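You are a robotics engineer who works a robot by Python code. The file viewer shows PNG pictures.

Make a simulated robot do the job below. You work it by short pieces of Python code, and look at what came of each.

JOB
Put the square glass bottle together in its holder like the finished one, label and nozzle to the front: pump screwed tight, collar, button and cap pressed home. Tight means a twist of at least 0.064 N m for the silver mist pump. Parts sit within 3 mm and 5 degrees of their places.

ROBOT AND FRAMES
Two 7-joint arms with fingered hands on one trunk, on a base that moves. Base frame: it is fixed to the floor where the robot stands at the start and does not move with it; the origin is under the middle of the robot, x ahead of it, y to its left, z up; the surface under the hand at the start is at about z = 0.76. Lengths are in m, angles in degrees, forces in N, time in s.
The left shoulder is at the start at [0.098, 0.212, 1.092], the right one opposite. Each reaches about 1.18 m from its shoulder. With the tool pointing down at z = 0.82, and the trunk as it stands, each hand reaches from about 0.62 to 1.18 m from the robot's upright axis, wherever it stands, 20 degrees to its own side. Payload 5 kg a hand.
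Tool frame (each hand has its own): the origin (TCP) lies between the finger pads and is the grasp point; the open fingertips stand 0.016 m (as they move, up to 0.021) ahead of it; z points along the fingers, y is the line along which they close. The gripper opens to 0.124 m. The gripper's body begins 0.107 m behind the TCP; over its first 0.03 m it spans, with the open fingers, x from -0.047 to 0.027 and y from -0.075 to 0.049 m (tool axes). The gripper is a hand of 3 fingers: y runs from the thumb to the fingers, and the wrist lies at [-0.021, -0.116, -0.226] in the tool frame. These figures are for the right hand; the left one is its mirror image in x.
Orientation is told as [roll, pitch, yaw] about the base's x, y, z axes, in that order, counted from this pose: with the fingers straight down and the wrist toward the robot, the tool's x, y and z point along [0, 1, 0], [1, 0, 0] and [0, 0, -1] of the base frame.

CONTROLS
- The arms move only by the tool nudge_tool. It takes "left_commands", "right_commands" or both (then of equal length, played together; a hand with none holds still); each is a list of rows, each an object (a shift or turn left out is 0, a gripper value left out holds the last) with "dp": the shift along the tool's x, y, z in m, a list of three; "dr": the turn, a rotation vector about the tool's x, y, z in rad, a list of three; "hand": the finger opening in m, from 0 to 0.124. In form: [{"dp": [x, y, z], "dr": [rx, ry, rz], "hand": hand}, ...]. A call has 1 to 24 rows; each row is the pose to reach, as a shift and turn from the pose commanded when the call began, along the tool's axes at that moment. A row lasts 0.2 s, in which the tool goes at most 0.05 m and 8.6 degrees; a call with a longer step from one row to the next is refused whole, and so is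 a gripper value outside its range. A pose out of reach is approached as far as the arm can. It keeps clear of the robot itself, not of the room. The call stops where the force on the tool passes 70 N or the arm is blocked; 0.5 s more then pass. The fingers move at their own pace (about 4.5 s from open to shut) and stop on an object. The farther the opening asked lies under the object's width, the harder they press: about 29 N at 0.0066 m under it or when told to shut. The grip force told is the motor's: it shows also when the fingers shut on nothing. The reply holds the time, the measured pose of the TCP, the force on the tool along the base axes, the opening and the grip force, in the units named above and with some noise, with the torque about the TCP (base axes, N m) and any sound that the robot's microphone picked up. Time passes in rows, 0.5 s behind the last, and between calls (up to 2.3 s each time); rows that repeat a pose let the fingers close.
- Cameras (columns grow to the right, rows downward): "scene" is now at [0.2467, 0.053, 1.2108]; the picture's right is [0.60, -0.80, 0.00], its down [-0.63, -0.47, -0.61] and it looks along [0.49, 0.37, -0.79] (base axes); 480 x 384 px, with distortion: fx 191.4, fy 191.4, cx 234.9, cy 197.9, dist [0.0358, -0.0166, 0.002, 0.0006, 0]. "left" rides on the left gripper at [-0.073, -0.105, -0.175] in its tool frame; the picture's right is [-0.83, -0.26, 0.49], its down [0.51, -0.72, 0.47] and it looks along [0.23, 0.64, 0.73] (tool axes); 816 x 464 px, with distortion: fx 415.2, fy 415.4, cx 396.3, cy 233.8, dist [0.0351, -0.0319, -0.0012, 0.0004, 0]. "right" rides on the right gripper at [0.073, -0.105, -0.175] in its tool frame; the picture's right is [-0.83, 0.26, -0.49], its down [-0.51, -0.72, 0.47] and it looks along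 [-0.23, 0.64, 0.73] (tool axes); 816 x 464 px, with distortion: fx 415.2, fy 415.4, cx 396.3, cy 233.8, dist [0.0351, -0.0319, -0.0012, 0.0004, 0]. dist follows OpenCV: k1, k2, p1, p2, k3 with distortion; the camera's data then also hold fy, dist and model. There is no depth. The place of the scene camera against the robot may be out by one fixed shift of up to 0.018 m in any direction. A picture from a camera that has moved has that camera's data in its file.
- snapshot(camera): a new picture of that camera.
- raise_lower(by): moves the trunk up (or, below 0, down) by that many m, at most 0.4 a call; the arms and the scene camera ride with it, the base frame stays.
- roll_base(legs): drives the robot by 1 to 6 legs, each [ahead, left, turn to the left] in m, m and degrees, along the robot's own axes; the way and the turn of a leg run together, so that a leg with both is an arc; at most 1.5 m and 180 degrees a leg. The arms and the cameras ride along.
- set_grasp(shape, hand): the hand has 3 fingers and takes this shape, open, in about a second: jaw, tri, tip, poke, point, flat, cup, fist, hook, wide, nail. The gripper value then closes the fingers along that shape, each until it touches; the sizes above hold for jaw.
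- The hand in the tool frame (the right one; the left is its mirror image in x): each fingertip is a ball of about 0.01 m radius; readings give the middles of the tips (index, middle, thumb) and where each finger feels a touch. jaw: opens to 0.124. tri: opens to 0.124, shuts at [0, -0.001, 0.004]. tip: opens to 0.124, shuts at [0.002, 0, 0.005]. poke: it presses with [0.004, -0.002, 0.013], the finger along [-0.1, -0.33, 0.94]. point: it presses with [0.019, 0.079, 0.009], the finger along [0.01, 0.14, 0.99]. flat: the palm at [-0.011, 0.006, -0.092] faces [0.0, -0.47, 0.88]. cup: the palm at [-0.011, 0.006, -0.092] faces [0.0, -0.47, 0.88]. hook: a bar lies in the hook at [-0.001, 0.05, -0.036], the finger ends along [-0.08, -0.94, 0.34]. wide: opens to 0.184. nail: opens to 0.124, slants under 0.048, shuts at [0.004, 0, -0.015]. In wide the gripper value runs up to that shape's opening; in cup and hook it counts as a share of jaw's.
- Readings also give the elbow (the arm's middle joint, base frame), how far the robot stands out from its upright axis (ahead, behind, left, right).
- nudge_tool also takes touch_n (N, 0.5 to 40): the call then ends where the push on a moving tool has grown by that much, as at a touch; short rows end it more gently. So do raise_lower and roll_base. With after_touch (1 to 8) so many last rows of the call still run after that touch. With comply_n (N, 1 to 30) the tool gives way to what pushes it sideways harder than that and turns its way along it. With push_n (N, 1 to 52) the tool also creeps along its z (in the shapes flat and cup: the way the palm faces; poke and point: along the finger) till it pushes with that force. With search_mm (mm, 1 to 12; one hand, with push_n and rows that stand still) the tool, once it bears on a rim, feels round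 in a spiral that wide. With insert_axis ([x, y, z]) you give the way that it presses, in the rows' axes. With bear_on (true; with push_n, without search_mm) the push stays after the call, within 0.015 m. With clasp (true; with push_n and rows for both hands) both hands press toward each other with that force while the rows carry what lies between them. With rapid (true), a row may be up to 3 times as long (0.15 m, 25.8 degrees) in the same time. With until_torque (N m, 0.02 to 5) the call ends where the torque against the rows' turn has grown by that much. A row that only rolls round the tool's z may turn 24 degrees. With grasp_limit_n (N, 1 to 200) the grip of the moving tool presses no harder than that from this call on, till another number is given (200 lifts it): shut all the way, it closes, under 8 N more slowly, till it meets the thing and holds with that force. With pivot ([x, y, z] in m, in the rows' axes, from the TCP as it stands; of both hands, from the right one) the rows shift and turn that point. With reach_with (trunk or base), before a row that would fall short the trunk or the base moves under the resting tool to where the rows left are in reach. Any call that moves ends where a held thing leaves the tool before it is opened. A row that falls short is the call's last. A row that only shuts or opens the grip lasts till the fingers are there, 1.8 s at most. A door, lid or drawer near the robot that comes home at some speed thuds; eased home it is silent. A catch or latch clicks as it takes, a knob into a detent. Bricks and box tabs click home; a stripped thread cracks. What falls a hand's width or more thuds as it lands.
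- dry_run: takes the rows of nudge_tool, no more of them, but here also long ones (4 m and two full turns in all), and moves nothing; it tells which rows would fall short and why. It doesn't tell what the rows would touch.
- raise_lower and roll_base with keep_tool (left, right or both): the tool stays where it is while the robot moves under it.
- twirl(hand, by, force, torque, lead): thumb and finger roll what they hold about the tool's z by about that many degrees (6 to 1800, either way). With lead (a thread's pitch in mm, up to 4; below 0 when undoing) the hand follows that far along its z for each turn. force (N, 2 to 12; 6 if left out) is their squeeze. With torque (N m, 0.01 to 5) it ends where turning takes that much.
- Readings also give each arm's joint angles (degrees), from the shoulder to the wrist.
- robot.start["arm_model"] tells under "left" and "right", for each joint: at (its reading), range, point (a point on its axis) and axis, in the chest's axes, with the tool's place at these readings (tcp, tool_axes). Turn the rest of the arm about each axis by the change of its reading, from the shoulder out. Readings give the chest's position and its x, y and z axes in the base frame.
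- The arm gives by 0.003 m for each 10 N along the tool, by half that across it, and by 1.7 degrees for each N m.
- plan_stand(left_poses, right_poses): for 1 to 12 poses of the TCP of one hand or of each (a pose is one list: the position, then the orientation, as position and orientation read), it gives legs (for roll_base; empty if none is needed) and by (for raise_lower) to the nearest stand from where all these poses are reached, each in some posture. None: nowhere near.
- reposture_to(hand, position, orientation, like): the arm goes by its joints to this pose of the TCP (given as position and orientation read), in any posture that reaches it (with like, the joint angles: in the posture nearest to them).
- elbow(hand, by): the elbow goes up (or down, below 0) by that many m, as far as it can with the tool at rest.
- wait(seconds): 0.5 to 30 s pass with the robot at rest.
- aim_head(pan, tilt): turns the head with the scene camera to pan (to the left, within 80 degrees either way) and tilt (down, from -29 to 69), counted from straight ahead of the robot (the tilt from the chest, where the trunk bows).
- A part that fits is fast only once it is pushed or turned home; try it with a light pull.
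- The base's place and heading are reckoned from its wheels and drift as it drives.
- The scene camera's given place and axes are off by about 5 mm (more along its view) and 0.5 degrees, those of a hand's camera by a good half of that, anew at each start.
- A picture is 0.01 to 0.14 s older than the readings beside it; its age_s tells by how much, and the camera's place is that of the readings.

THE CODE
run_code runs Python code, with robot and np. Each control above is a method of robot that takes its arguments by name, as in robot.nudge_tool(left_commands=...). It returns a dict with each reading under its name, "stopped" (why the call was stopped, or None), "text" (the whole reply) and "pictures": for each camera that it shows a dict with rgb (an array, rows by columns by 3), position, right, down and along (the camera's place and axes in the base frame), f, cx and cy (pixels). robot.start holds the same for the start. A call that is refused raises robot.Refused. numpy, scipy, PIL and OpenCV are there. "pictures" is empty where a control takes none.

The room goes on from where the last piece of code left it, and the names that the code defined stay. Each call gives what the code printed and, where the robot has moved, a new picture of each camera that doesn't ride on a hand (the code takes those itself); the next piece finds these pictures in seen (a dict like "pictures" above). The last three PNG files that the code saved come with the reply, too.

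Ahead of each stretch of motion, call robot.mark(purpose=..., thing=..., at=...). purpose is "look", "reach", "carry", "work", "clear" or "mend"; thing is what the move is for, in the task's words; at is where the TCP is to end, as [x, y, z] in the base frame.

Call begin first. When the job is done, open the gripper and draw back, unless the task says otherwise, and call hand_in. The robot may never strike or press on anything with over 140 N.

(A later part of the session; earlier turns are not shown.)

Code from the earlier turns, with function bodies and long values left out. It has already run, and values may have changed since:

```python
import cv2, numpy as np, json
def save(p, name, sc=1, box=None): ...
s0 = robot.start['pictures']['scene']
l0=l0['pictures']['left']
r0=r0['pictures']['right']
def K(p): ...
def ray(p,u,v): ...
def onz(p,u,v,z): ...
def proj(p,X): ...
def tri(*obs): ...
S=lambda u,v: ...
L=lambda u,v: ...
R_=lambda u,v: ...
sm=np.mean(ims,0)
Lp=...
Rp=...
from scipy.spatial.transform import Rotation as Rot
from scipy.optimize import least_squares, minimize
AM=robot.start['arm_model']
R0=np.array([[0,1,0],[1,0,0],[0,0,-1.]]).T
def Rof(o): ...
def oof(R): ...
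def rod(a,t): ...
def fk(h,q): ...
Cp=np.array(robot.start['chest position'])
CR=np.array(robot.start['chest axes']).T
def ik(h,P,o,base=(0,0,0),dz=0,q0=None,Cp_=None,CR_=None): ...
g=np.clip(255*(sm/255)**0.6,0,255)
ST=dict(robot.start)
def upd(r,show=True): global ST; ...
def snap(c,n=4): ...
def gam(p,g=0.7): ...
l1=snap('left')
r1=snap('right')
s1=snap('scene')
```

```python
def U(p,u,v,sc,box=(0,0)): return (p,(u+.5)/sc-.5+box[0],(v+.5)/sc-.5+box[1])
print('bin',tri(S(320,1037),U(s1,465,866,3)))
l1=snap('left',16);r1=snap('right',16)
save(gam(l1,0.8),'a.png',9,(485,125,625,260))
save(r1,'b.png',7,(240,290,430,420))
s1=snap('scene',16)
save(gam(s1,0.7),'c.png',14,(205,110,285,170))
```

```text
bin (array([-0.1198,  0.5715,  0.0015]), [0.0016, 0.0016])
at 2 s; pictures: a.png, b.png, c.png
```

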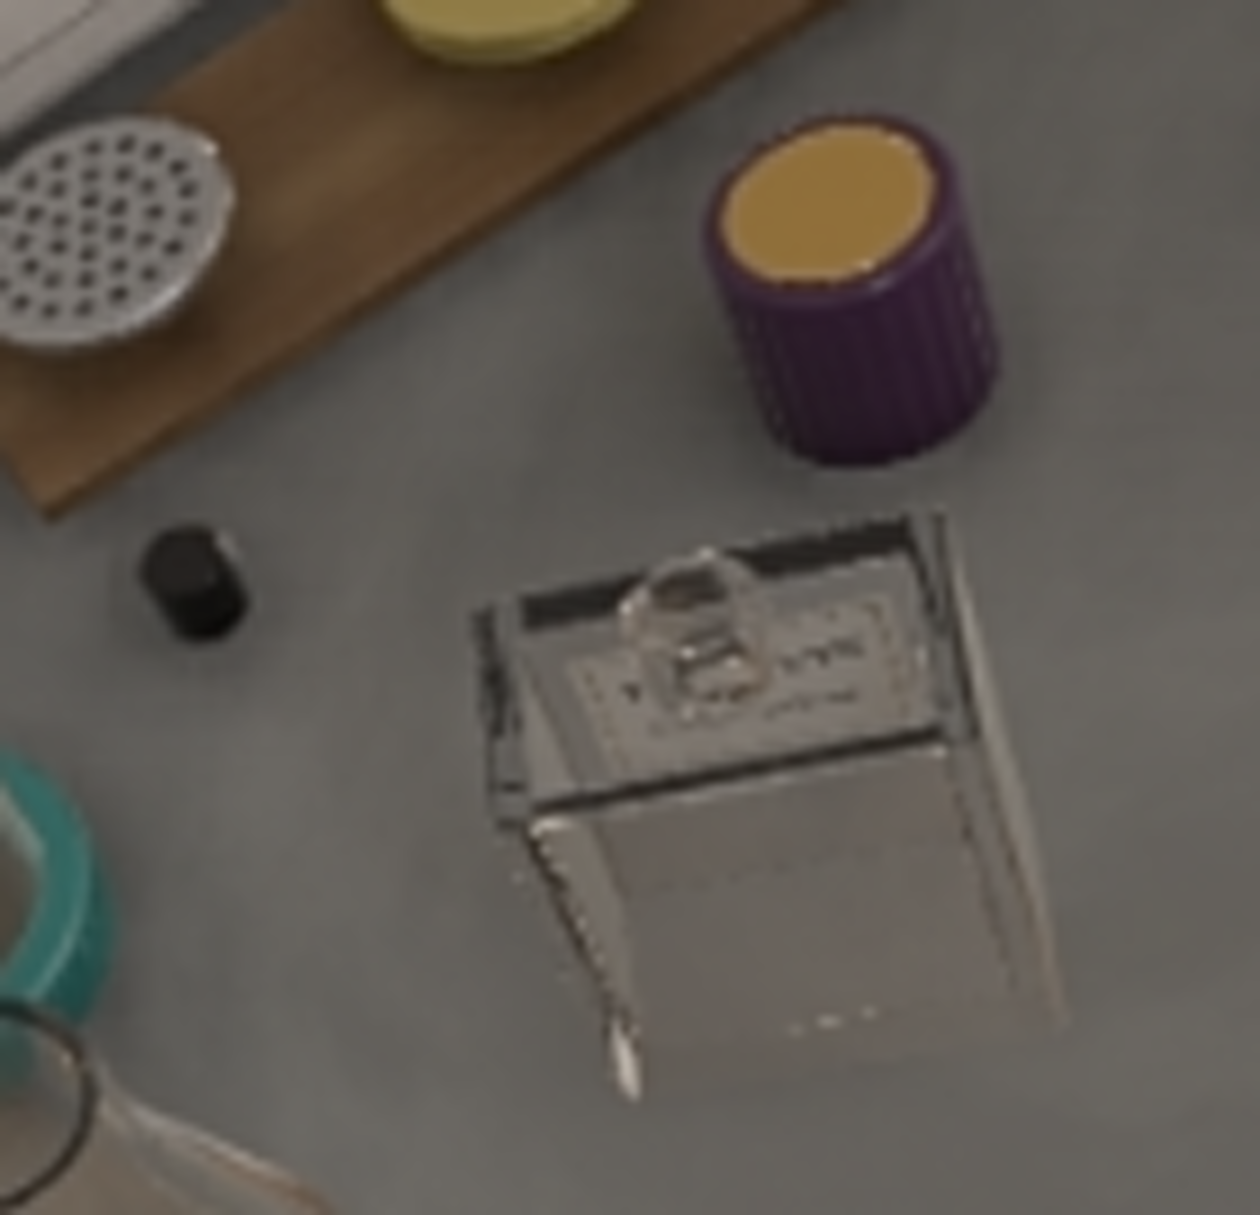

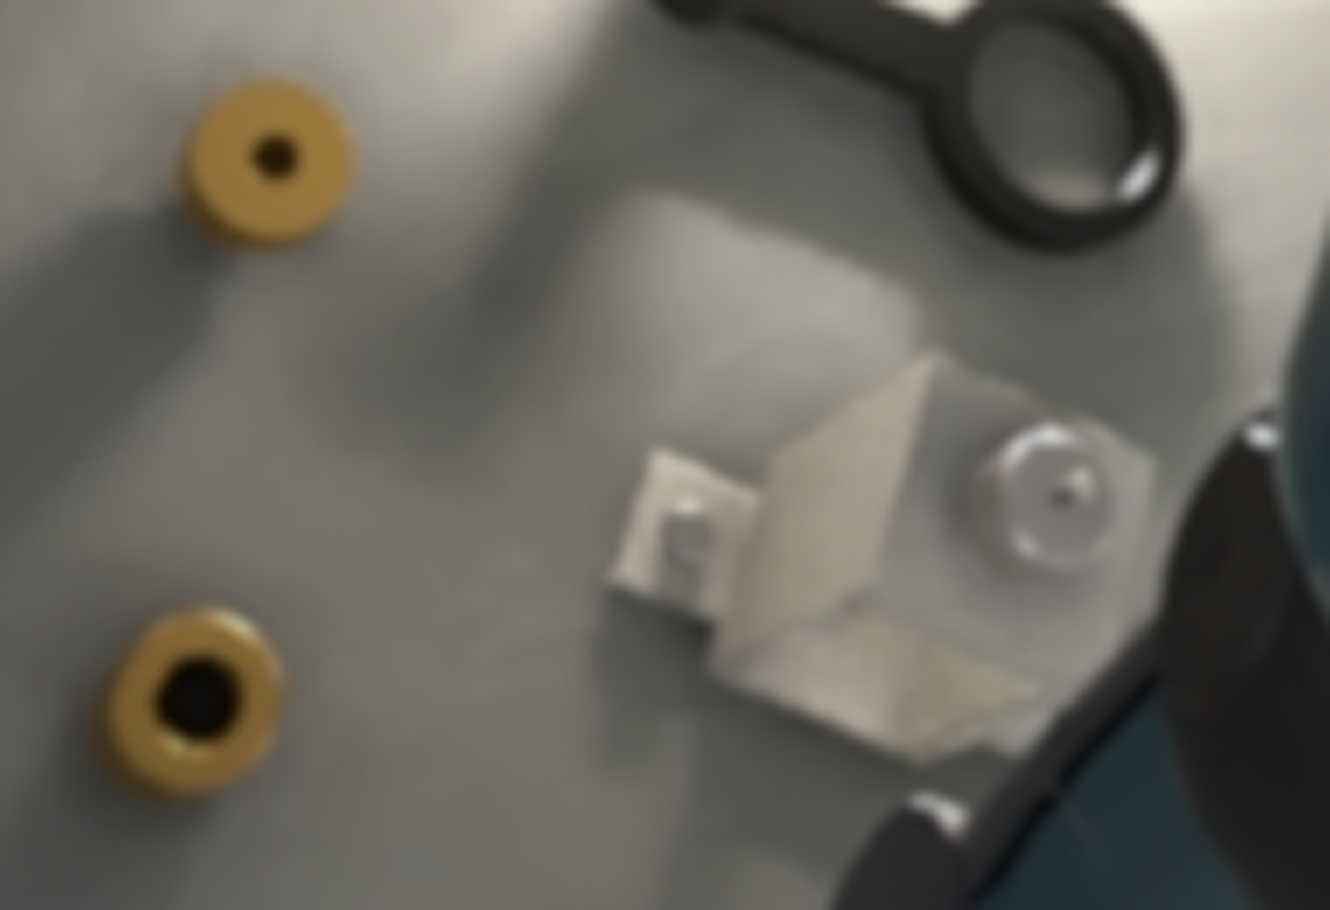

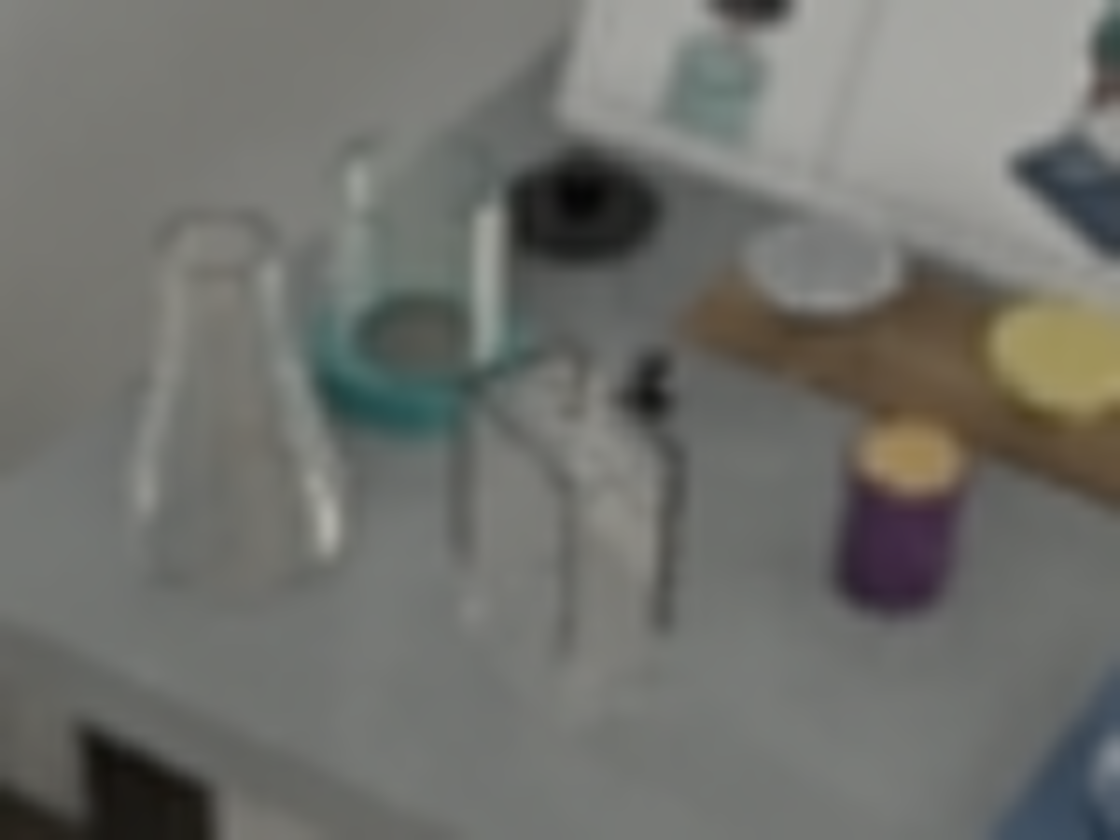

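```python
save(gam(s1,0.6),'a.png',5,(0,140,200,384))
save(gam(sm,0.6),'b.png',14,(50,320,130,384))
print(s1['position'])
for P in [(-0.12,0.5715,z) for z in (0,0.1,0.2,0.4,0.6,0.8)]+[(-0.12-0.27*d,0.5715+0.963*d,0) for d in (0.1,0.2,0.4)]:
    print(P,(proj(s0,P)[0]-[50,320])*14,(proj(s1,P)[0]-[0,140])*5)
```

```text
[0.0524 0.0559 1.2106]
(-0.12, 0.5715, 0) [793.6737 358.5156] [772.9716 740.8634]
(-0.12, 0.5715, 0.1) [634.087  353.0641] [742.6407 718.0788]
(-0.12, 0.5715, 0.2) [443.9689 346.0266] [707.3265 691.6198]
(-0.12, 0.5715, 0.4) [-67.7733 322.4254] [615.8236 623.3796]
(-0.12, 0.5715, 0.6) [-855.4663  259.5678] [479.328  522.2335]
(-0.12, 0.5715, 0.8) [-1816.4205   -36.4727] [254.7259 356.0289]
(-0.147, 0.6678, 0) [576.7917 232.6497] [715.1076 691.2663]
(-0.174, 0.7641, 0) [369.7107 112.3422] [660.4188 644.603 ]
(-0.228, 0.9567, 0) [ -16.6201 -113.4358] [559.4917 558.9612]
at 2 s; pictures: a.png, b.png
```

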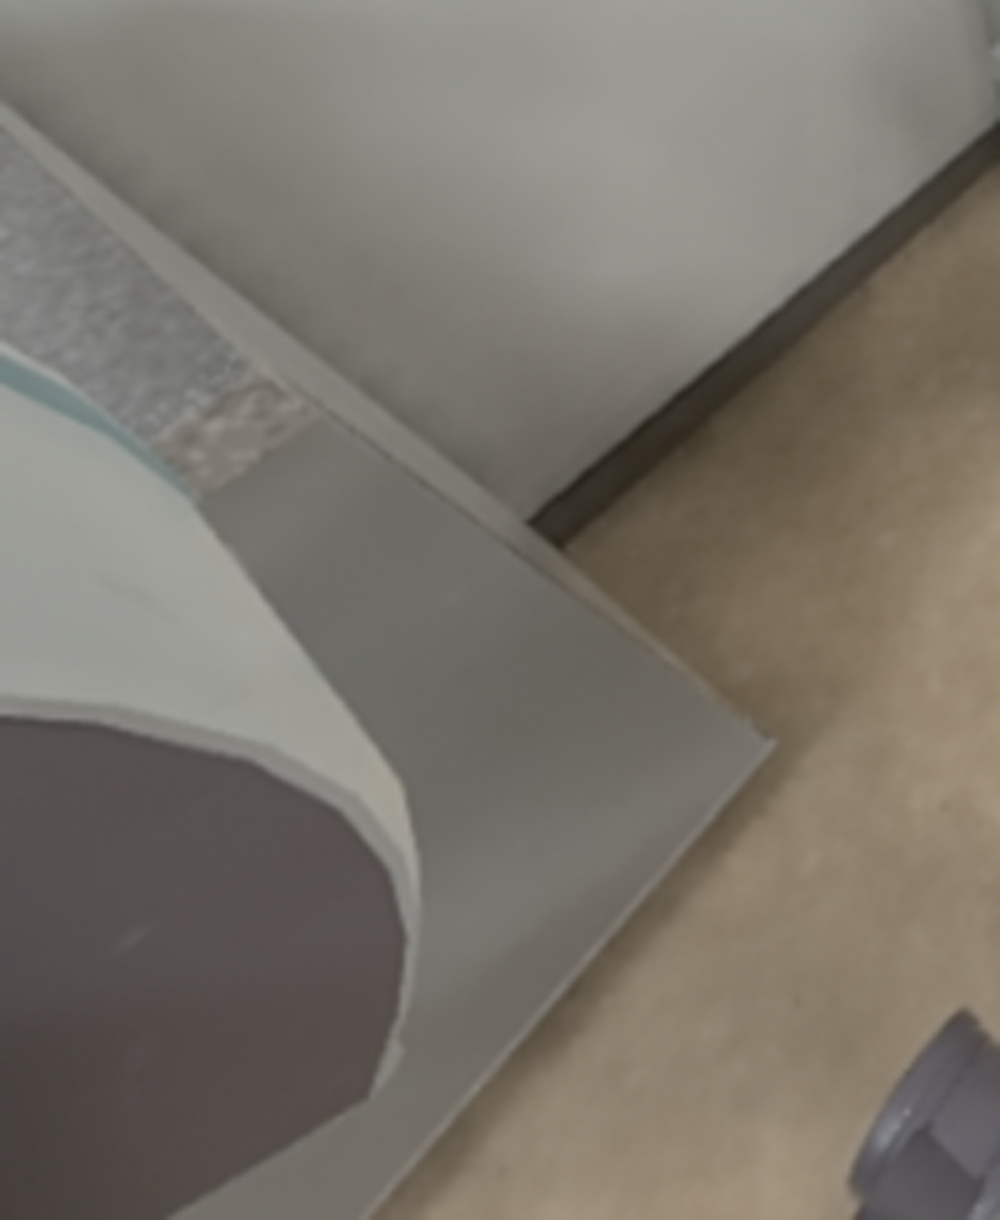

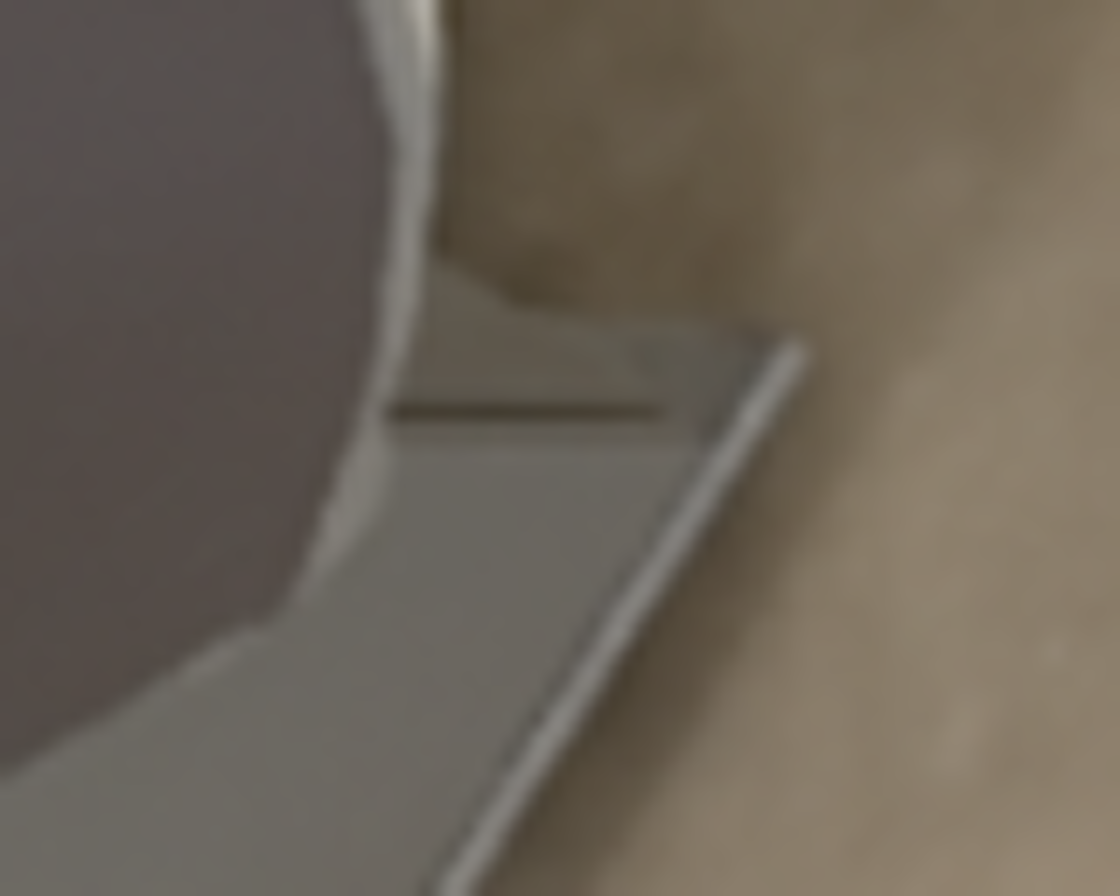

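```python
robot.mark(purpose='look',thing='furniture beside the left elbow',at=ST['left_position'])
r=upd(robot.aim_head(pan=80,tilt=35))
s2=snap('scene',6)
save(gam(s2,0.7),'a.png',3)
print(proj(s2,ST['left_elbow'])*3, proj(s2,[-0.12,0.5715,0])*3)
```

```text
t: 3.7
left_position: [0.2553, 0.5213, 1.0444]
left_orientation: [0.1, -0.1, 12.2]
left_force: [0.2, 0.3, 0.4]
left_moment: [-0.03, 0.01, -0.02]
left_width: 0.1238
left_grip_force: 0.2
left_shape: jaw
left_fingertips: [[-0.0086, 0.0714, 0.0036], [0.0155, 0.0723, 0.0052], [0.0001, -0.0715, 0.0017]]
left_joint angles: [40.3, 76.1, 31.9, 128.4, 79.9, -96.2, 30.4]
left_elbow: [-0.1919, 0.6455, 1.0004]
right_position: [0.5939, 0.0967, 1.0805]
right_orientation: [0.0, 0.0, 12.3]
right_force: [0.6, -0.3, 0.5]
right_moment: [0.01, 0.0, 0.03]
right_width: 0.1235
right_grip_force: 0.0
right_shape: jaw
right_fingertips: [[0.0093, 0.0712, 0.0049], [-0.0159, 0.0726, 0.0039], [0.0, -0.0723, 0.002]]
right_joint angles: [112.3, 19.8, -43.8, 102.3, 44.0, -115.2, 51.6]
right_elbow: [0.4317, -0.2733, 1.0108]
trunk travel left (down, up): [-0.281, 0.282]
robot x, y, heading: [-0.1793, -0.049, 12.2]
stands out: [0.881, 0.296, 0.769, 0.439]
chest position: [-0.0994, -0.0301, 1.1045]
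chest axes: [[0.7919, 0.1718, -0.5859], [-0.212, 0.9773, 0.0], [0.5726, 0.1242, 0.8103]]
head pan, tilt: [80.0, 35.1]
[[550.1761 473.39  ]] [[657.1028 983.722 ]]
at 4 s; pictures: scene, a.png
```

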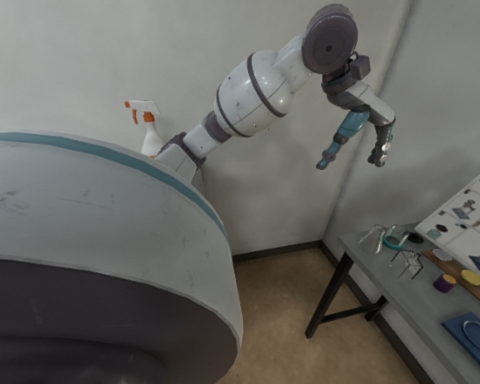

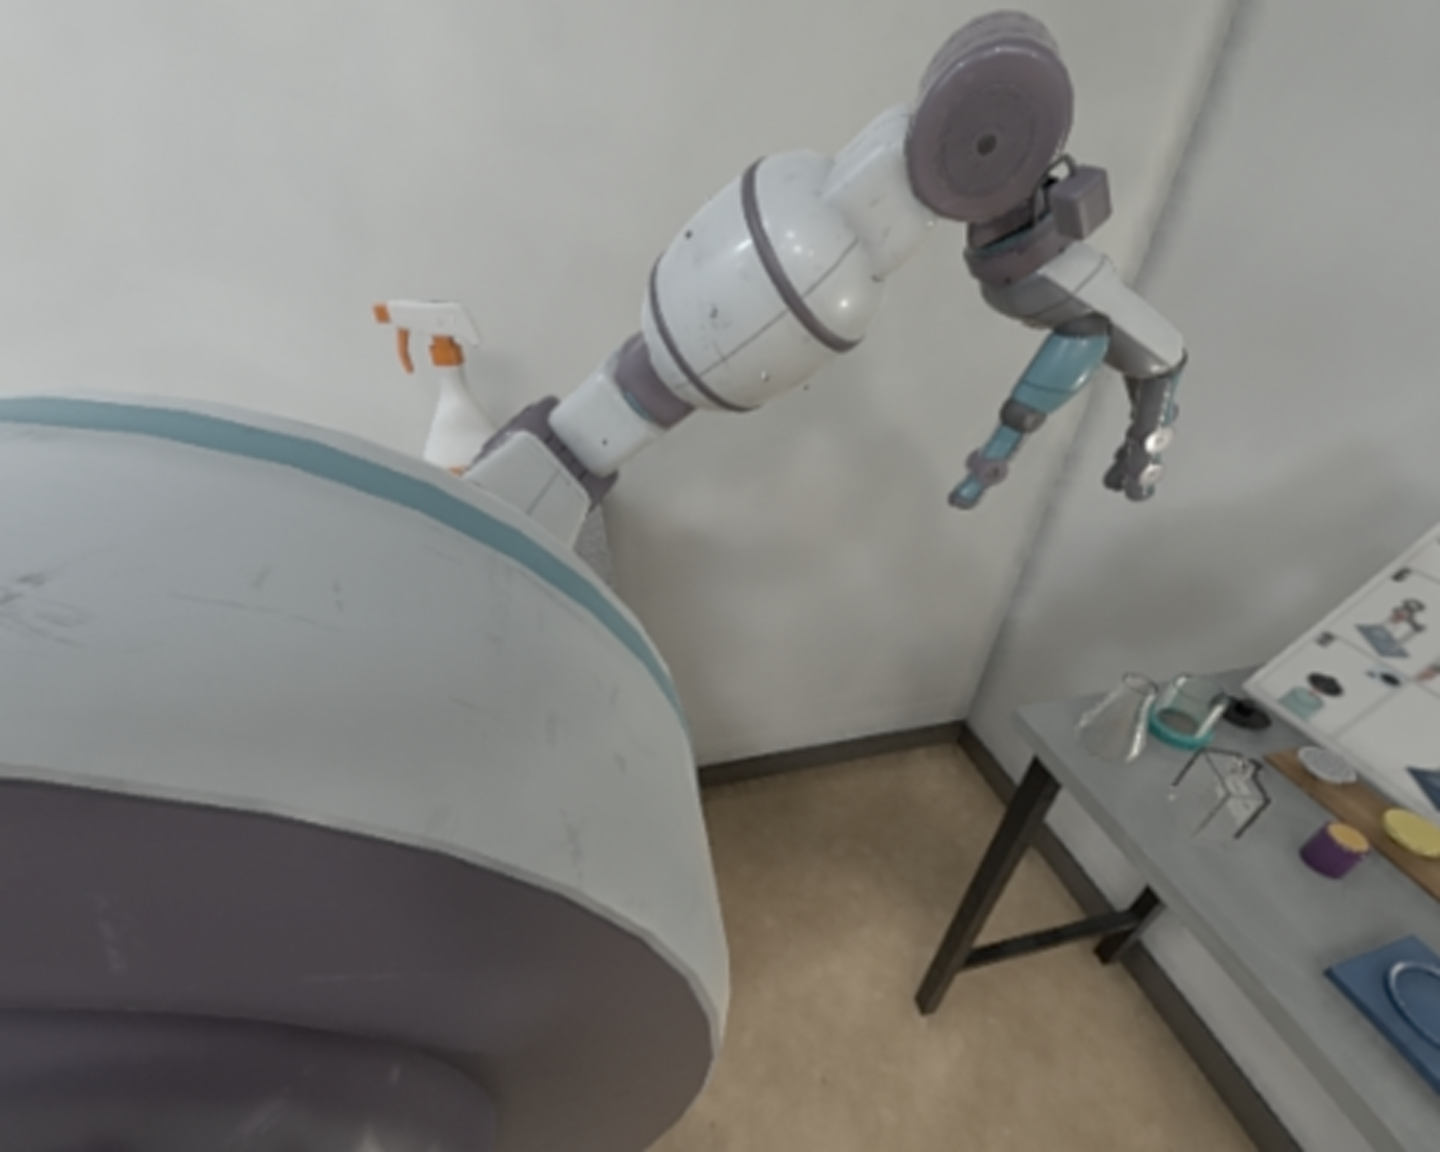

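```python
print([robot.snapshot(camera='left')['pictures']['left']['position'] for i in range(3)])
B=(485,125)
print('cap',tri(L(925,593),U(l1,829,203,9,B)))
print('button',tri(U(l0,192,458,6,(490,360)),U(l1,182,558,9,B)))
print('board corner',tri(U(l0,42,345,6,(490,360)),U(l1,50,512,9,B)))
print('sieve',tri(L(743,559),U(l1,743,225,1.5)))
print('blue',tri(L(1026,538),U(l1,954,196,1.5)))
print('nut R',tri(R_(28,654),U(r1,275,157,7,(240,290))))
print('stopper R',tri(R_(181,399),U(r1,507,329,1.5)))
print('board R',tri(U(l1,1067,54,1.5),U(r1,305,489,1.5)))
print('peg',tri(U(l1,1157,108,1.5),U(r1,188,625,1.5)))
C=(205,110)
for a,b in [((475,605),(550,350)),((945,512),(680,450)),((978,738),(572,490)),((497,830),(462,380))]:
    print(tri(U(l1,*a,9,B),U(s1,*b,14,C)),[onz(*U(l1,*a,9,B),z) for z in (0.825,0.835)])
for a in [(630,1105),(1065,1030)]: print(onz(*U(l1,*a,9,B),0.76))
for z in (0.9,1.0,1.05): print('spray',onz(*U(s2,440,300,3),z))
```

```text
[array([0.1665, 0.4298, 1.2178]), array([0.1665, 0.4298, 1.2178]), array([0.1665, 0.4298, 1.2178])]
cap (array([0.5188, 0.3904, 0.8008]), [0.0005, 0.0005])
button (array([0.5238, 0.4848, 0.7761]), [0.0006, 0.0006])
board corner (array([0.5504, 0.5028, 0.7656]), [0.0007, 0.0007])
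sieve (array([0.5853, 0.4818, 0.7829]), [0.0006, 0.0006])
blue (array([0.5287, 0.3247, 0.776 ]), [0.0012, 0.0012])
nut R (array([0.6989, 0.1453, 0.7729]), [0.0003, 0.0003])
stopper R (array([0.8596, 0.1691, 0.783 ]), [0.0007, 0.0007])
board R (array([0.6359, 0.1978, 0.7622]), [0.0012, 0.0012])
peg (array([0.5286, 0.189 , 0.7817]), [0.0005, 0.0005])
(array([0.4343, 0.4469, 0.8496]), [0.0064, 0.0064]) [array([0.4603, 0.4466, 0.825 ]), array([0.4529, 0.4462, 0.835 ])]
(array([0.4262, 0.3985, 0.8502]), [0.0037, 0.0037]) [array([0.4485, 0.3951, 0.825 ]), array([0.4414, 0.396 , 0.835 ])]
(array([0.399 , 0.4045, 0.849 ]), [0.0032, 0.0032]) [array([0.4179, 0.4018, 0.825 ]), array([0.4115, 0.4025, 0.835 ])]
(array([0.4093, 0.4524, 0.8474]), [0.0034, 0.0034]) [array([0.4281, 0.4529, 0.825 ]), array([0.4215, 0.4524, 0.835 ])]
[0.4235 0.4525 0.76  ]
[0.4145 0.4018 0.76  ]
spray [-1.0913  2.4466  0.9   ]
spray [-0.7734  1.7546  1.    ]
spray [-0.6144  1.4086  1.05  ]
at 4 s; pictures: none, as the robot has not moved
```

```python
from scipy.spatial.transform import Slerp
def camR(p): return np.array([p['right'],p['down'],p['along']]).T
HE={}
for h,p in (('left',l0),('right',r0)):
    Rt=Rof(robot.start[h+'_orientation']);Pt=np.array(robot.start[h+'_position'])
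    print(h,Rt.T@(p['position']-Pt));print((Rt.T@camR(p)).T)
for h,p in (('left',l1),('right',r1)):
    Rt=Rof(ST[h+'_orientation']);Pt=np.array(ST[h+'_position'])
    print(h,Rt.T@(p['position']-Pt),p['position']);print((Rt.T@camR(p)).T)
def pose(h): return np.array(ST[h+'_position']),Rof(ST[h+'_orientation'])
def row(P0,R0_,P,R,hand=None):
    d={'dp':[float(x) for x in R0_.T@(np.array(P)-P0)],'dr':[float(x) for x in Rot.from_matrix(R0_.T@R).as_rotvec()]}
    if hand is not None: d['hand']=float(hand)
    return d
def dry(h,wps):
    P0,Rr=pose(h)
    r=robot.dry_run(**{h+'_commands':[row(P0,Rr,w[:3],Rof(w[3:6])) for w in wps]})
    print(r['text']);return r
dry('left',[[0.434,0.424,0.92,0,0,78.5],[0.434,0.424,0.815,0,0,78.5],[0.434,0.424,0.95,0,0,78.5],[0.48,0.2,0.95,0,0,0],[0.57,-0.01,0.92,0,0,-75],[0.57,-0.01,0.82,0,0,-75]])
base=ST['robot x, y, heading']
for dz in (0,0.1,0.2):
  q=None
  for P in [[0.434,0.424,0.92,0,0,78.5],[0.434,0.424,0.815,0,0,78.5],[0.48,0.2,0.95,0,0,0],[0.57,-0.01,0.92,0,0,-75],[0.57,-0.01,0.82,0,0,-75]]:
    o=ik('left',P[:3],P[3:],base,dz,q);q=o[0];print(dz,P,*o)
```

```text
left [-0.0723 -0.1046 -0.175 ]
[[-0.83   -0.2627  0.492 ]
 [ 0.5068 -0.7232  0.4691]
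 [ 0.2326  0.6388  0.7334]]
right [ 0.0743 -0.1034 -0.1745]
[[-0.8297  0.2621 -0.4928]
 [-0.5079 -0.7208  0.4716]
 [-0.2316  0.6416  0.7313]]
left [-0.0699 -0.1037 -0.1747] [0.1685 0.4307 1.2188]
[[-0.831  -0.2631  0.4901]
 [ 0.5061 -0.723   0.4701]
 [ 0.2307  0.6388  0.734 ]]
right [ 0.0716 -0.1028 -0.1732] [0.4782 0.1448 1.2537]
[[-0.8307  0.2616 -0.4914]
 [-0.5063 -0.7221  0.4714]
 [-0.2315  0.6404  0.7323]]
left hand would fall short: row 5, 6 (row 5: the arm would meet the other arm; short by 0.057 m and 19.0 degrees; another posture of the arm reaches the last pose; with reach_with the robot looks for a place from which the rows are in reach)
left fingertips at the last pose, as now bent (base frame): [[0.579, -0.079, 0.817], [0.603, -0.074, 0.816], [0.55, 0.061, 0.819]]
0 [0.434, 0.424, 0.92, 0, 0, 78.5] [ 152.   56. -115.  118.   71. -102.  124.] 13.1 0.01 [0.06 0.6  1.21]
0 [0.434, 0.424, 0.815, 0, 0, 78.5] [ 147.   54. -123.  118.   65.  -94.  130.] 20.9 0.0 [0.08 0.6  1.18]
0 [0.48, 0.2, 0.95, 0, 0, 0] [ 145.   50. -101.  123.   69.  -69.   67.] 20.7 0.0 [0.11 0.58 1.19]
0 [0.57, -0.01, 0.92, 0, 0, -75] [123.  25. -80.  91. 101. -65. -23.] 47.0 0.0 [0.27 0.44 1.08]
0 [0.57, -0.01, 0.82, 0, 0, -75] [117.  25. -83.  92.  97. -59. -25.] 48.3 0.0 [0.27 0.44 1.03]
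0.1 [0.434, 0.424, 0.92, 0, 0, 78.5] [ 147.   54. -122.  118.   65.  -94.  130.] 20.5 0.0 [0.08 0.6  1.29]
0.1 [0.434, 0.424, 0.815, 0, 0, 78.5] [ 136.   52. -122.  115.   57.  -90.  134.] 24.7 0.0 [0.1  0.6  1.23]
0.1 [0.48, 0.2, 0.95, 0, 0, 0] [ 145.   48. -115.  124.   58.  -60.   75.] 19.7 0.0 [0.12 0.58 1.29]
0.1 [0.57, -0.01, 0.92, 0, 0, -75] [120.  25. -87.  92. 100. -56. -26.] 48.5 0.0 [0.27 0.44 1.15]
0.1 [0.57, -0.01, 0.82, 0, 0, -75] [114.  25. -90.  89.  96. -51. -29.] 47.7 0.0 [0.27 0.43 1.1 ]
0.2 [0.434, 0.424, 0.92, 0, 0, 78.5] [ 136.   53. -122.  115.   57.  -91.  134.] 24.1 0.0 [0.1  0.6  1.33]
0.2 [0.434, 0.424, 0.815, 0, 0, 78.5] [ 125.   50. -122.  109.   50.  -86.  138.] 25.0 0.0 [0.12 0.59 1.27]
0.2 [0.48, 0.2, 0.95, 0, 0, 0] [ 139.   45. -122.  122.   45.  -55.   84.] 21.7 0.0 [0.15 0.56 1.36]
0.2 [0.57, -0.01, 0.92, 0, 0, -75] [ 136.   19. -122.   89.  -51.   29.  137.] 24.6 0.0 [0.3  0.4  1.35]
0.2 [0.57, -0.01, 0.82, 0, 0, -75] [ 126.   17. -122.   83.  -55.   27.  134.] 25.0 0.0 [0.3  0.39 1.28]
at 4 s; pictures: scene
```

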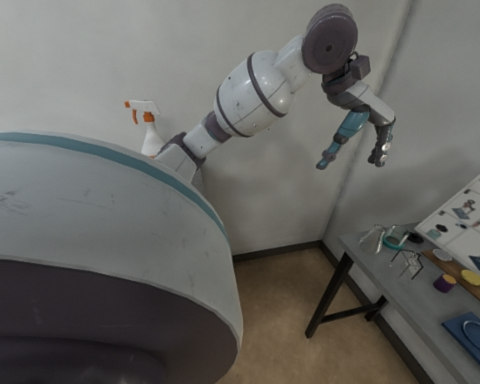

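```python
l2=snap('left',8);r2=snap('right',8)
print(l1['position'],l2['position'],r1['position'],r2['position'])
def gray(p): return cv2.cvtColor(np.asarray(p['rgb']).astype(np.float32),cv2.COLOR_RGB2GRAY)
print(cv2.phaseCorrelate(gray(l1)[0:256,450:706],gray(l2)[0:256,450:706]),proj(l2,[0.585,0.48,0.78])-proj(l1,[0.585,0.48,0.78]))
for h,ps in (('left',(l0,l2)),('right',(r0,r2))):
    Ts=[];Rs=[]
    for p,st in zip(ps,(robot.start,ST)):
        Rt=Rof(st[h+'_orientation']);Pt=np.array(st[h+'_position'])
        Ts.append(Rt.T@(p['position']-Pt));Rs.append(Rt.T@camR(p))
    print(h,Ts,Rs[1].T)
Rl=Rot.from_matrix(np.array([[-0.830,-0.2625,0.492],[0.507,-0.7222,0.4703],[0.232,0.640,0.7326]]).T).as_matrix()
Rr_=Rot.from_matrix(np.array([[-0.830,0.2625,-0.492],[-0.507,-0.7222,0.4703],[-0.232,0.640,0.7326]]).T).as_matrix()
HE={'left':(np.array([-0.0728,-0.1046,-0.175]),Rl),'right':(np.array([0.0728,-0.1046,-0.175]),Rr_)}
def camat(h,w):
    Rt=Rof(w[3:6]);t,Rc=HE[h];R=Rt@Rc
    p={k:v for k,v in (l0 if h=='left' else r0).items()}
    p.update(position=np.array(w[:3])+Rt@t,right=R[:,0],down=R[:,1],along=R[:,2]);return p
def tcp_of(h,p):
    t,Rc=HE[h];Rt=Rot.from_matrix(camR(p)@Rc.T).as_matrix();return np.array(p['position'])-Rt@t,Rt
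pts=[[0.565,-0.01,0.78],[0.565,-0.01,0.86],[0.70,0.02,0.84],[0.615,0.11,0.77]]
for w in ([0.58,-0.07,1.03,0,0,20],[0.56,-0.22,0.95,0,0,30],[0.54,-0.22,0.9,0,0,40],[0.50,-0.22,0.88,0,0,30]):
    c=camat('right',w);print(w,c['position'],(proj(c,pts)*1.5).round().tolist(),ik('right',w[:3],w[3:],base))
for w in ([0.36,0.46,0.98,0,0,45],[0.434,0.424,0.93,0,0,78.5],[0.434,0.424,0.89,0,0,78.5]):
    c=camat('left',w);print(w,c['position'],(proj(c,[[0.434,0.424,0.83],[0.434,0.424,0.76],[0.524,0.485,0.77],[0.519,0.39,0.8]])*1.5).round().tolist())
print('orange top',tri(U(s0,1325,635,3),U(r1,800,655,1.5)),'pink',tri(U(s0,1407,632,3),U(r1,848,650,1.5)),'dish',onz(*S(1315,820),0.77),onz(*S(1400,795),0.79))
```

```text
[0.1685 0.4307 1.2188] [0.1665 0.4298 1.2178] [0.4782 0.1448 1.2537] [0.4768 0.1443 1.2554]
((-0.031088865869890014, 0.07411801091716086), 0.972193815628998) [[-1.108  -0.4525]]
left [array([-0.0723, -0.1046, -0.175 ]), array([-0.0704, -0.1058, -0.1737])] [[-0.8318 -0.2622  0.4894]
 [ 0.5054 -0.7225  0.4718]
 [ 0.2298  0.6397  0.7335]]
right [array([ 0.0743, -0.1034, -0.1745]), array([ 0.0715, -0.1043, -0.1749])] [[-0.8305  0.2612 -0.4921]
 [-0.5068 -0.7211  0.4724]
 [-0.2315  0.6417  0.7312]]
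[0.58, -0.07, 1.03, 0, 0, 20] [ 0.4568 -0.0374  1.205 ] [[317.0, 555.0], [343.0, 519.0], [465.0, 361.0], [254.0, 377.0]] (array([121.,  52., -62., 116.,  68., -90.,  50.]), np.float64(24.8), np.float64(0.0), array([ 0.35, -0.52,  1.08]))
[0.56, -0.22, 0.95, 0, 0, 30] [ 0.433  -0.2093  1.125 ] [[247.0, 271.0], [261.0, 178.0], [438.0, 126.0], [227.0, 116.0]] (array([ 80.,  60., -21., 121.,  67., -90.,  23.]), np.float64(23.4), np.float64(0.0), array([ 0.24, -0.59,  0.93]))
[0.54, -0.22, 0.9, 0, 0, 40] [ 0.4131 -0.2315  1.075 ] [[359.0, 205.0], [394.0, 100.0], [561.0, 95.0], [360.0, 69.0]] (array([ 68.,  55., -10., 122.,  67., -90.,  10.]), np.float64(22.0), np.float64(0.0), array([ 0.22, -0.58,  0.87]))
[0.5, -0.22, 0.88, 0, 0, 30] [ 0.373  -0.2093  1.055 ] [[366.0, 171.0], [404.0, 54.0], [547.0, 33.0], [329.0, 25.0]] (array([ 61.,  57.,  -8., 130.,  61., -90.,  23.]), np.float64(13.7), np.float64(0.01), array([ 0.19, -0.6 ,  0.87]))
[0.36, 0.46, 0.98, 0, 0, 45] [0.3375 0.3346 1.155 ] [[847.0, 459.0], [871.0, 499.0], [811.0, 345.0], [966.0, 352.0]]
[0.434, 0.424, 0.93, 0, 0, 78.5] [0.4845 0.307  1.105 ] [[698.0, 549.0], [747.0, 581.0], [802.0, 393.0], [916.0, 512.0]]
[0.434, 0.424, 0.89, 0, 0, 78.5] [0.4845 0.307  1.065 ] [[662.0, 526.0], [721.0, 564.0], [783.0, 361.0], [904.0, 483.0]]
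orange top (array([ 0.7494, -0.187 ,  0.833 ]), [0.0086, 0.0086]) pink (array([ 0.7835, -0.2331,  0.8374]), [0.0061, 0.0061]) dish [ 0.6229 -0.2232  0.77  ] [ 0.664 -0.259  0.79 ]
at 4 s; pictures: none, as the robot has not moved
```

```python
CMD={'left':(np.array([0.2548,0.5225,1.0444]),Rof([0,0,12.22])),'right':(np.array([0.5945,0.0958,1.0805]),Rof([0,0,12.25]))}
W={'left':0.124,'right':0.124}
def path(h,wps):
    P=[CMD[h][0]]+[np.array(w[:3],float) for w in wps];R=[CMD[h][1]]+[Rof(w[3:6]) for w in wps]
    c=[max(np.linalg.norm(P[i+1]-P[i])/0.048,Rot.from_matrix(R[i].T@R[i+1]).magnitude()/np.radians(8.3),1e-4) for i in range(len(wps))]
    s=np.r_[0,np.cumsum(c)];sl=Slerp(s/s[-1],Rot.from_matrix(R));P=np.array(P)
    def f(u):
        u=min(max(u,0),1);return np.array([np.interp(u,s/s[-1],P[:,k]) for k in range(3)]),sl(u).as_matrix()
    return f,s[-1]
def prof(n):
    v=np.ones(n)
    if n>=4: v[0]=v[-1]=0.45
    if n>=7: v[1]=v[-2]=0.8
    return np.cumsum(v)/v.sum(),v.sum()
KEYS=('position','orientation','force','moment','width','grip_force')
def brief(r,hs=('left','right')):
    print('t',r.get('t'),'stopped:',r['stopped'])
    for ln in r['text'].split('\n'):
        k=ln.split(':')[0]
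        if k in ('t','trunk travel left (down, up)','robot x, y, heading','stands out','chest position','chest axes','head pan, tilt'): continue
        if k.startswith('left_') and 'left' not in hs: continue
        if k.startswith('right_') and 'right' not in hs: continue
        print('  ',ln)
LOG=[]
def mv(left=None,right=None,wl=None,wr=None,n=None,hold=0,dryrun=False,slow=1.0,**kw):
    wp={'left':left,'right':right};ws={'left':wl,'right':wr};fs={};need=0
    for h in wp:
        if wp[h] is not None:
            if np.ndim(wp[h][0])==0: wp[h]=[wp[h]]
            fs[h],c=path(h,wp[h]);need=max(need,c*slow)
    m=1
    while prof(m)[1]<need: m+=1
    m=max(m,n or 1);us=list(prof(m)[0])+[1]*hold
    assert len(us)<=24,len(us)
    a={}
    for h in fs:
        a[h+'_commands']=[row(*CMD[h],*fs[h](u),ws[h]) for u in us]
    if dryrun:
        r=robot.dry_run(**a);print(len(us),'rows',r['text']);return r
    r=upd(robot.nudge_tool(**a,**kw),False)
    for h in fs:
        if r['stopped'] or kw.get('push_n') or kw.get('comply_n'): CMD[h]=(pose(h)[0],fs[h](1)[1] if Rot.from_matrix(fs[h](1)[1].T@pose(h)[1]).magnitude()<0.012 else pose(h)[1])
        else: CMD[h]=fs[h](1)
        if ws[h] is not None: W[h]=ws[h]
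    LOG.append((dict(ST),{h:(CMD[h][0].copy(),CMD[h][1].copy()) for h in CMD}))
    brief(r,tuple(fs));return r
V={}
def shot(name,n=8,cams=('left','right')):
    for c in cams:
        p=snap(c,n);p['st']=dict(ST);p['cam']=c
        if c in CMD: p['cmd']=(CMD[c][0].copy(),CMD[c][1].copy())
        V[c[0]+name]=p;globals()[c[0]+name]=p
robot.mark(purpose='reach',thing='square glass bottle',at=[0.434,0.424,0.815])
r=upd(robot.aim_head(pan=5,tilt=40),False)
mv(left=[0.36,0.46,0.98,0,0,45],right=[0.58,-0.09,1.0,0,0,22],wl=0.085,dryrun=True)
r=mv(left=[0.36,0.46,0.98,0,0,45],right=[0.58,-0.09,1.0,0,0,22],wl=0.085)
shot('3')
save(gam(l3),'l.png',1.5);save(r3,'r.png',1.5)
```

```text
6 rows every row is in reach
left fingertips at the last pose, as now bent (base frame): [[0.416, 0.505, 0.976], [0.399, 0.523, 0.975], [0.308, 0.41, 0.978]]
right fingertips at the last pose, as now bent (base frame): [[0.642, -0.055, 0.996], [0.653, -0.078, 0.995], [0.513, -0.117, 0.998]]
t 7.4 stopped: None
   left_position: [0.3592, 0.4637, 0.9799]
   left_orientation: [-0.1, 0.0, 45.0]
   left_force: [-0.1, 0.2, -1.1]
   left_moment: [0.02, -0.01, 0.0]
   left_width: 0.0846
   left_grip_force: 0.1
   left_shape: jaw
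   left_fingertips: [[-0.0083, 0.0518, 0.0052], [0.0147, 0.0523, 0.0046], [-0.0001, -0.0535, 0.0044]]
   left_joint angles: [16.0, 115.8, 25.1, 129.3, 73.0, -73.6, 89.7]
   left_elbow: [-0.1138, 0.6172, 1.2885]
   right_position: [0.5772, -0.0886, 1.0007]
   right_orientation: [-0.1, 0.0, 22.2]
   right_force: [-1.5, 0.4, 0.0]
   right_moment: [-0.01, 0.03, 0.01]
   right_width: 0.1235
   right_grip_force: 0.2
   right_shape: jaw
   right_fingertips: [[0.0093, 0.0712, 0.0049], [-0.0159, 0.0726, 0.0039], [0.0, -0.0723, 0.002]]
   right_joint angles: [106.7, 50.9, -47.8, 117.6, 62.8, -94.3, 44.0]
   right_elbow: [0.3414, -0.5173, 1.0048]
   left joints allow a turn about the tool's z of: [240.0, -110.0]
   right joints allow a turn about the tool's z of: [140.0, -210.0]
at 7 s; pictures: scene, l.png, r.png
```

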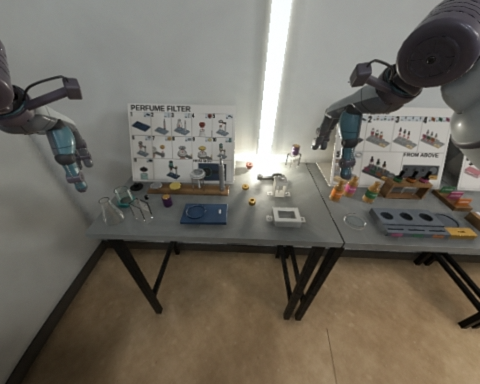

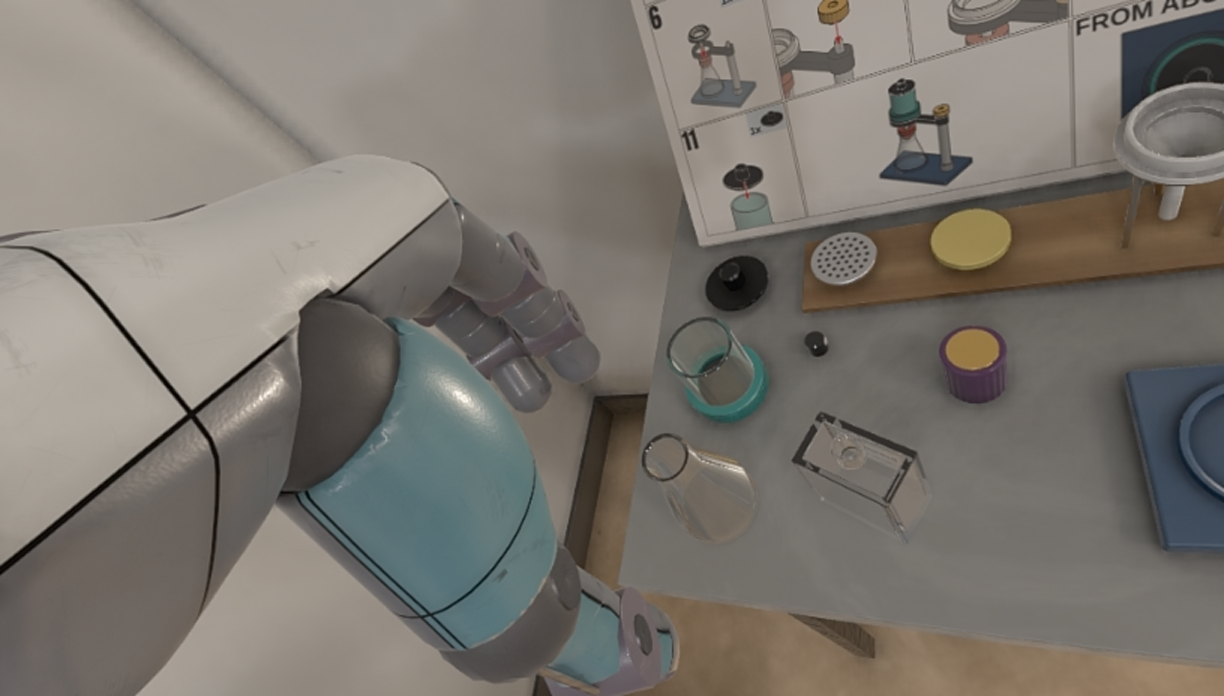

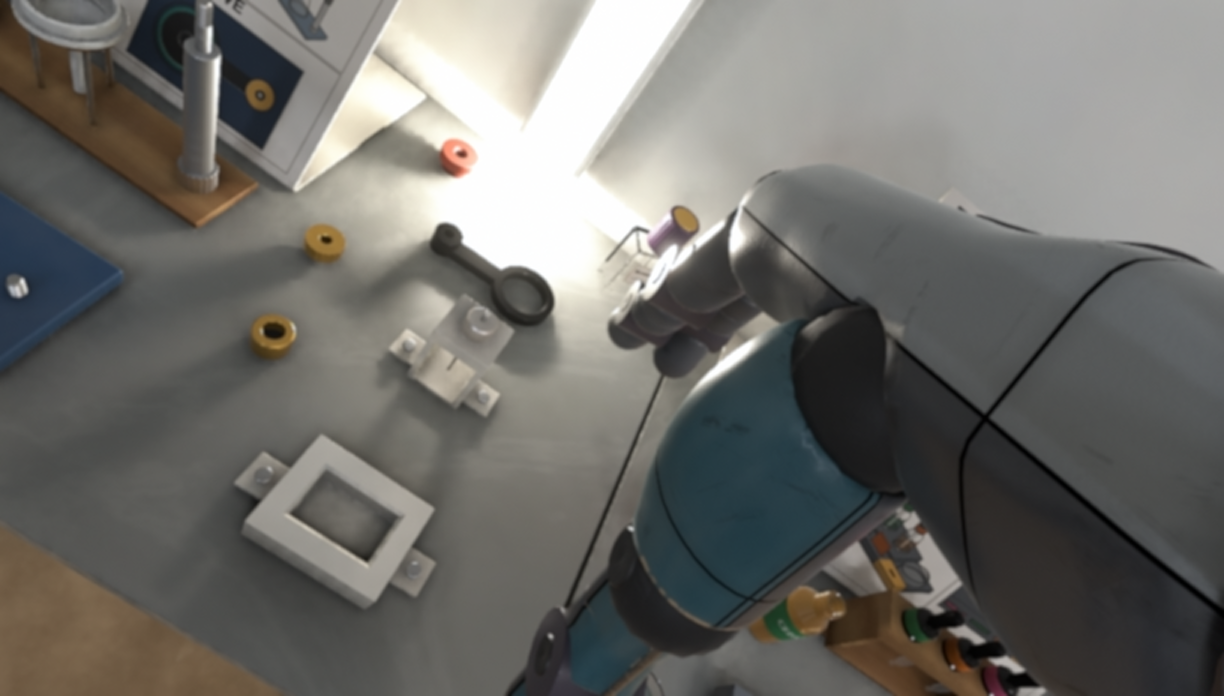

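```python
print(ST['robot x, y, heading'],ST['chest position'],ST['chest axes'])
def fkpose(h,st=None):
    st=st or ST
    p,R,_=fk(h,st[h+'_joint angles']);cr=np.array(st['chest axes']).T
    return cr@p+np.array(st['chest position']),cr@R
for h,p in (('left',l3),('right',r3)):
    a=tcp_of(h,p);b=fkpose(h);print(h,a[0],oof(a[1]),b[0],oof(b[1]))
save(gam(l3,0.8),'a.png',9,(515,210,680,370))
save(r3,'b.png',8,(150,280,300,410))
save(r3,'c.png',8,(160,185,350,285))
```

```text
[-0.1793, -0.0489, 12.2] [-0.1007, -0.0308, 1.1031] [[0.7917, 0.1717, -0.5863], [-0.2121, 0.9773, -0.0002], [0.573, 0.1245, 0.8101]]
left [0.3588 0.4619 0.9783] [-0.1502 -0.0145 44.9873] [0.3566 0.463  0.9788] [-0.1899  0.1264 45.0362]
right [ 0.5766 -0.0888  1.0014] [-0.0479 -0.1048 22.0464] [ 0.5747 -0.0897  1.0002] [-0.05    0.0364 22.1584]
at 7 s; pictures: a.png, b.png, c.png
```

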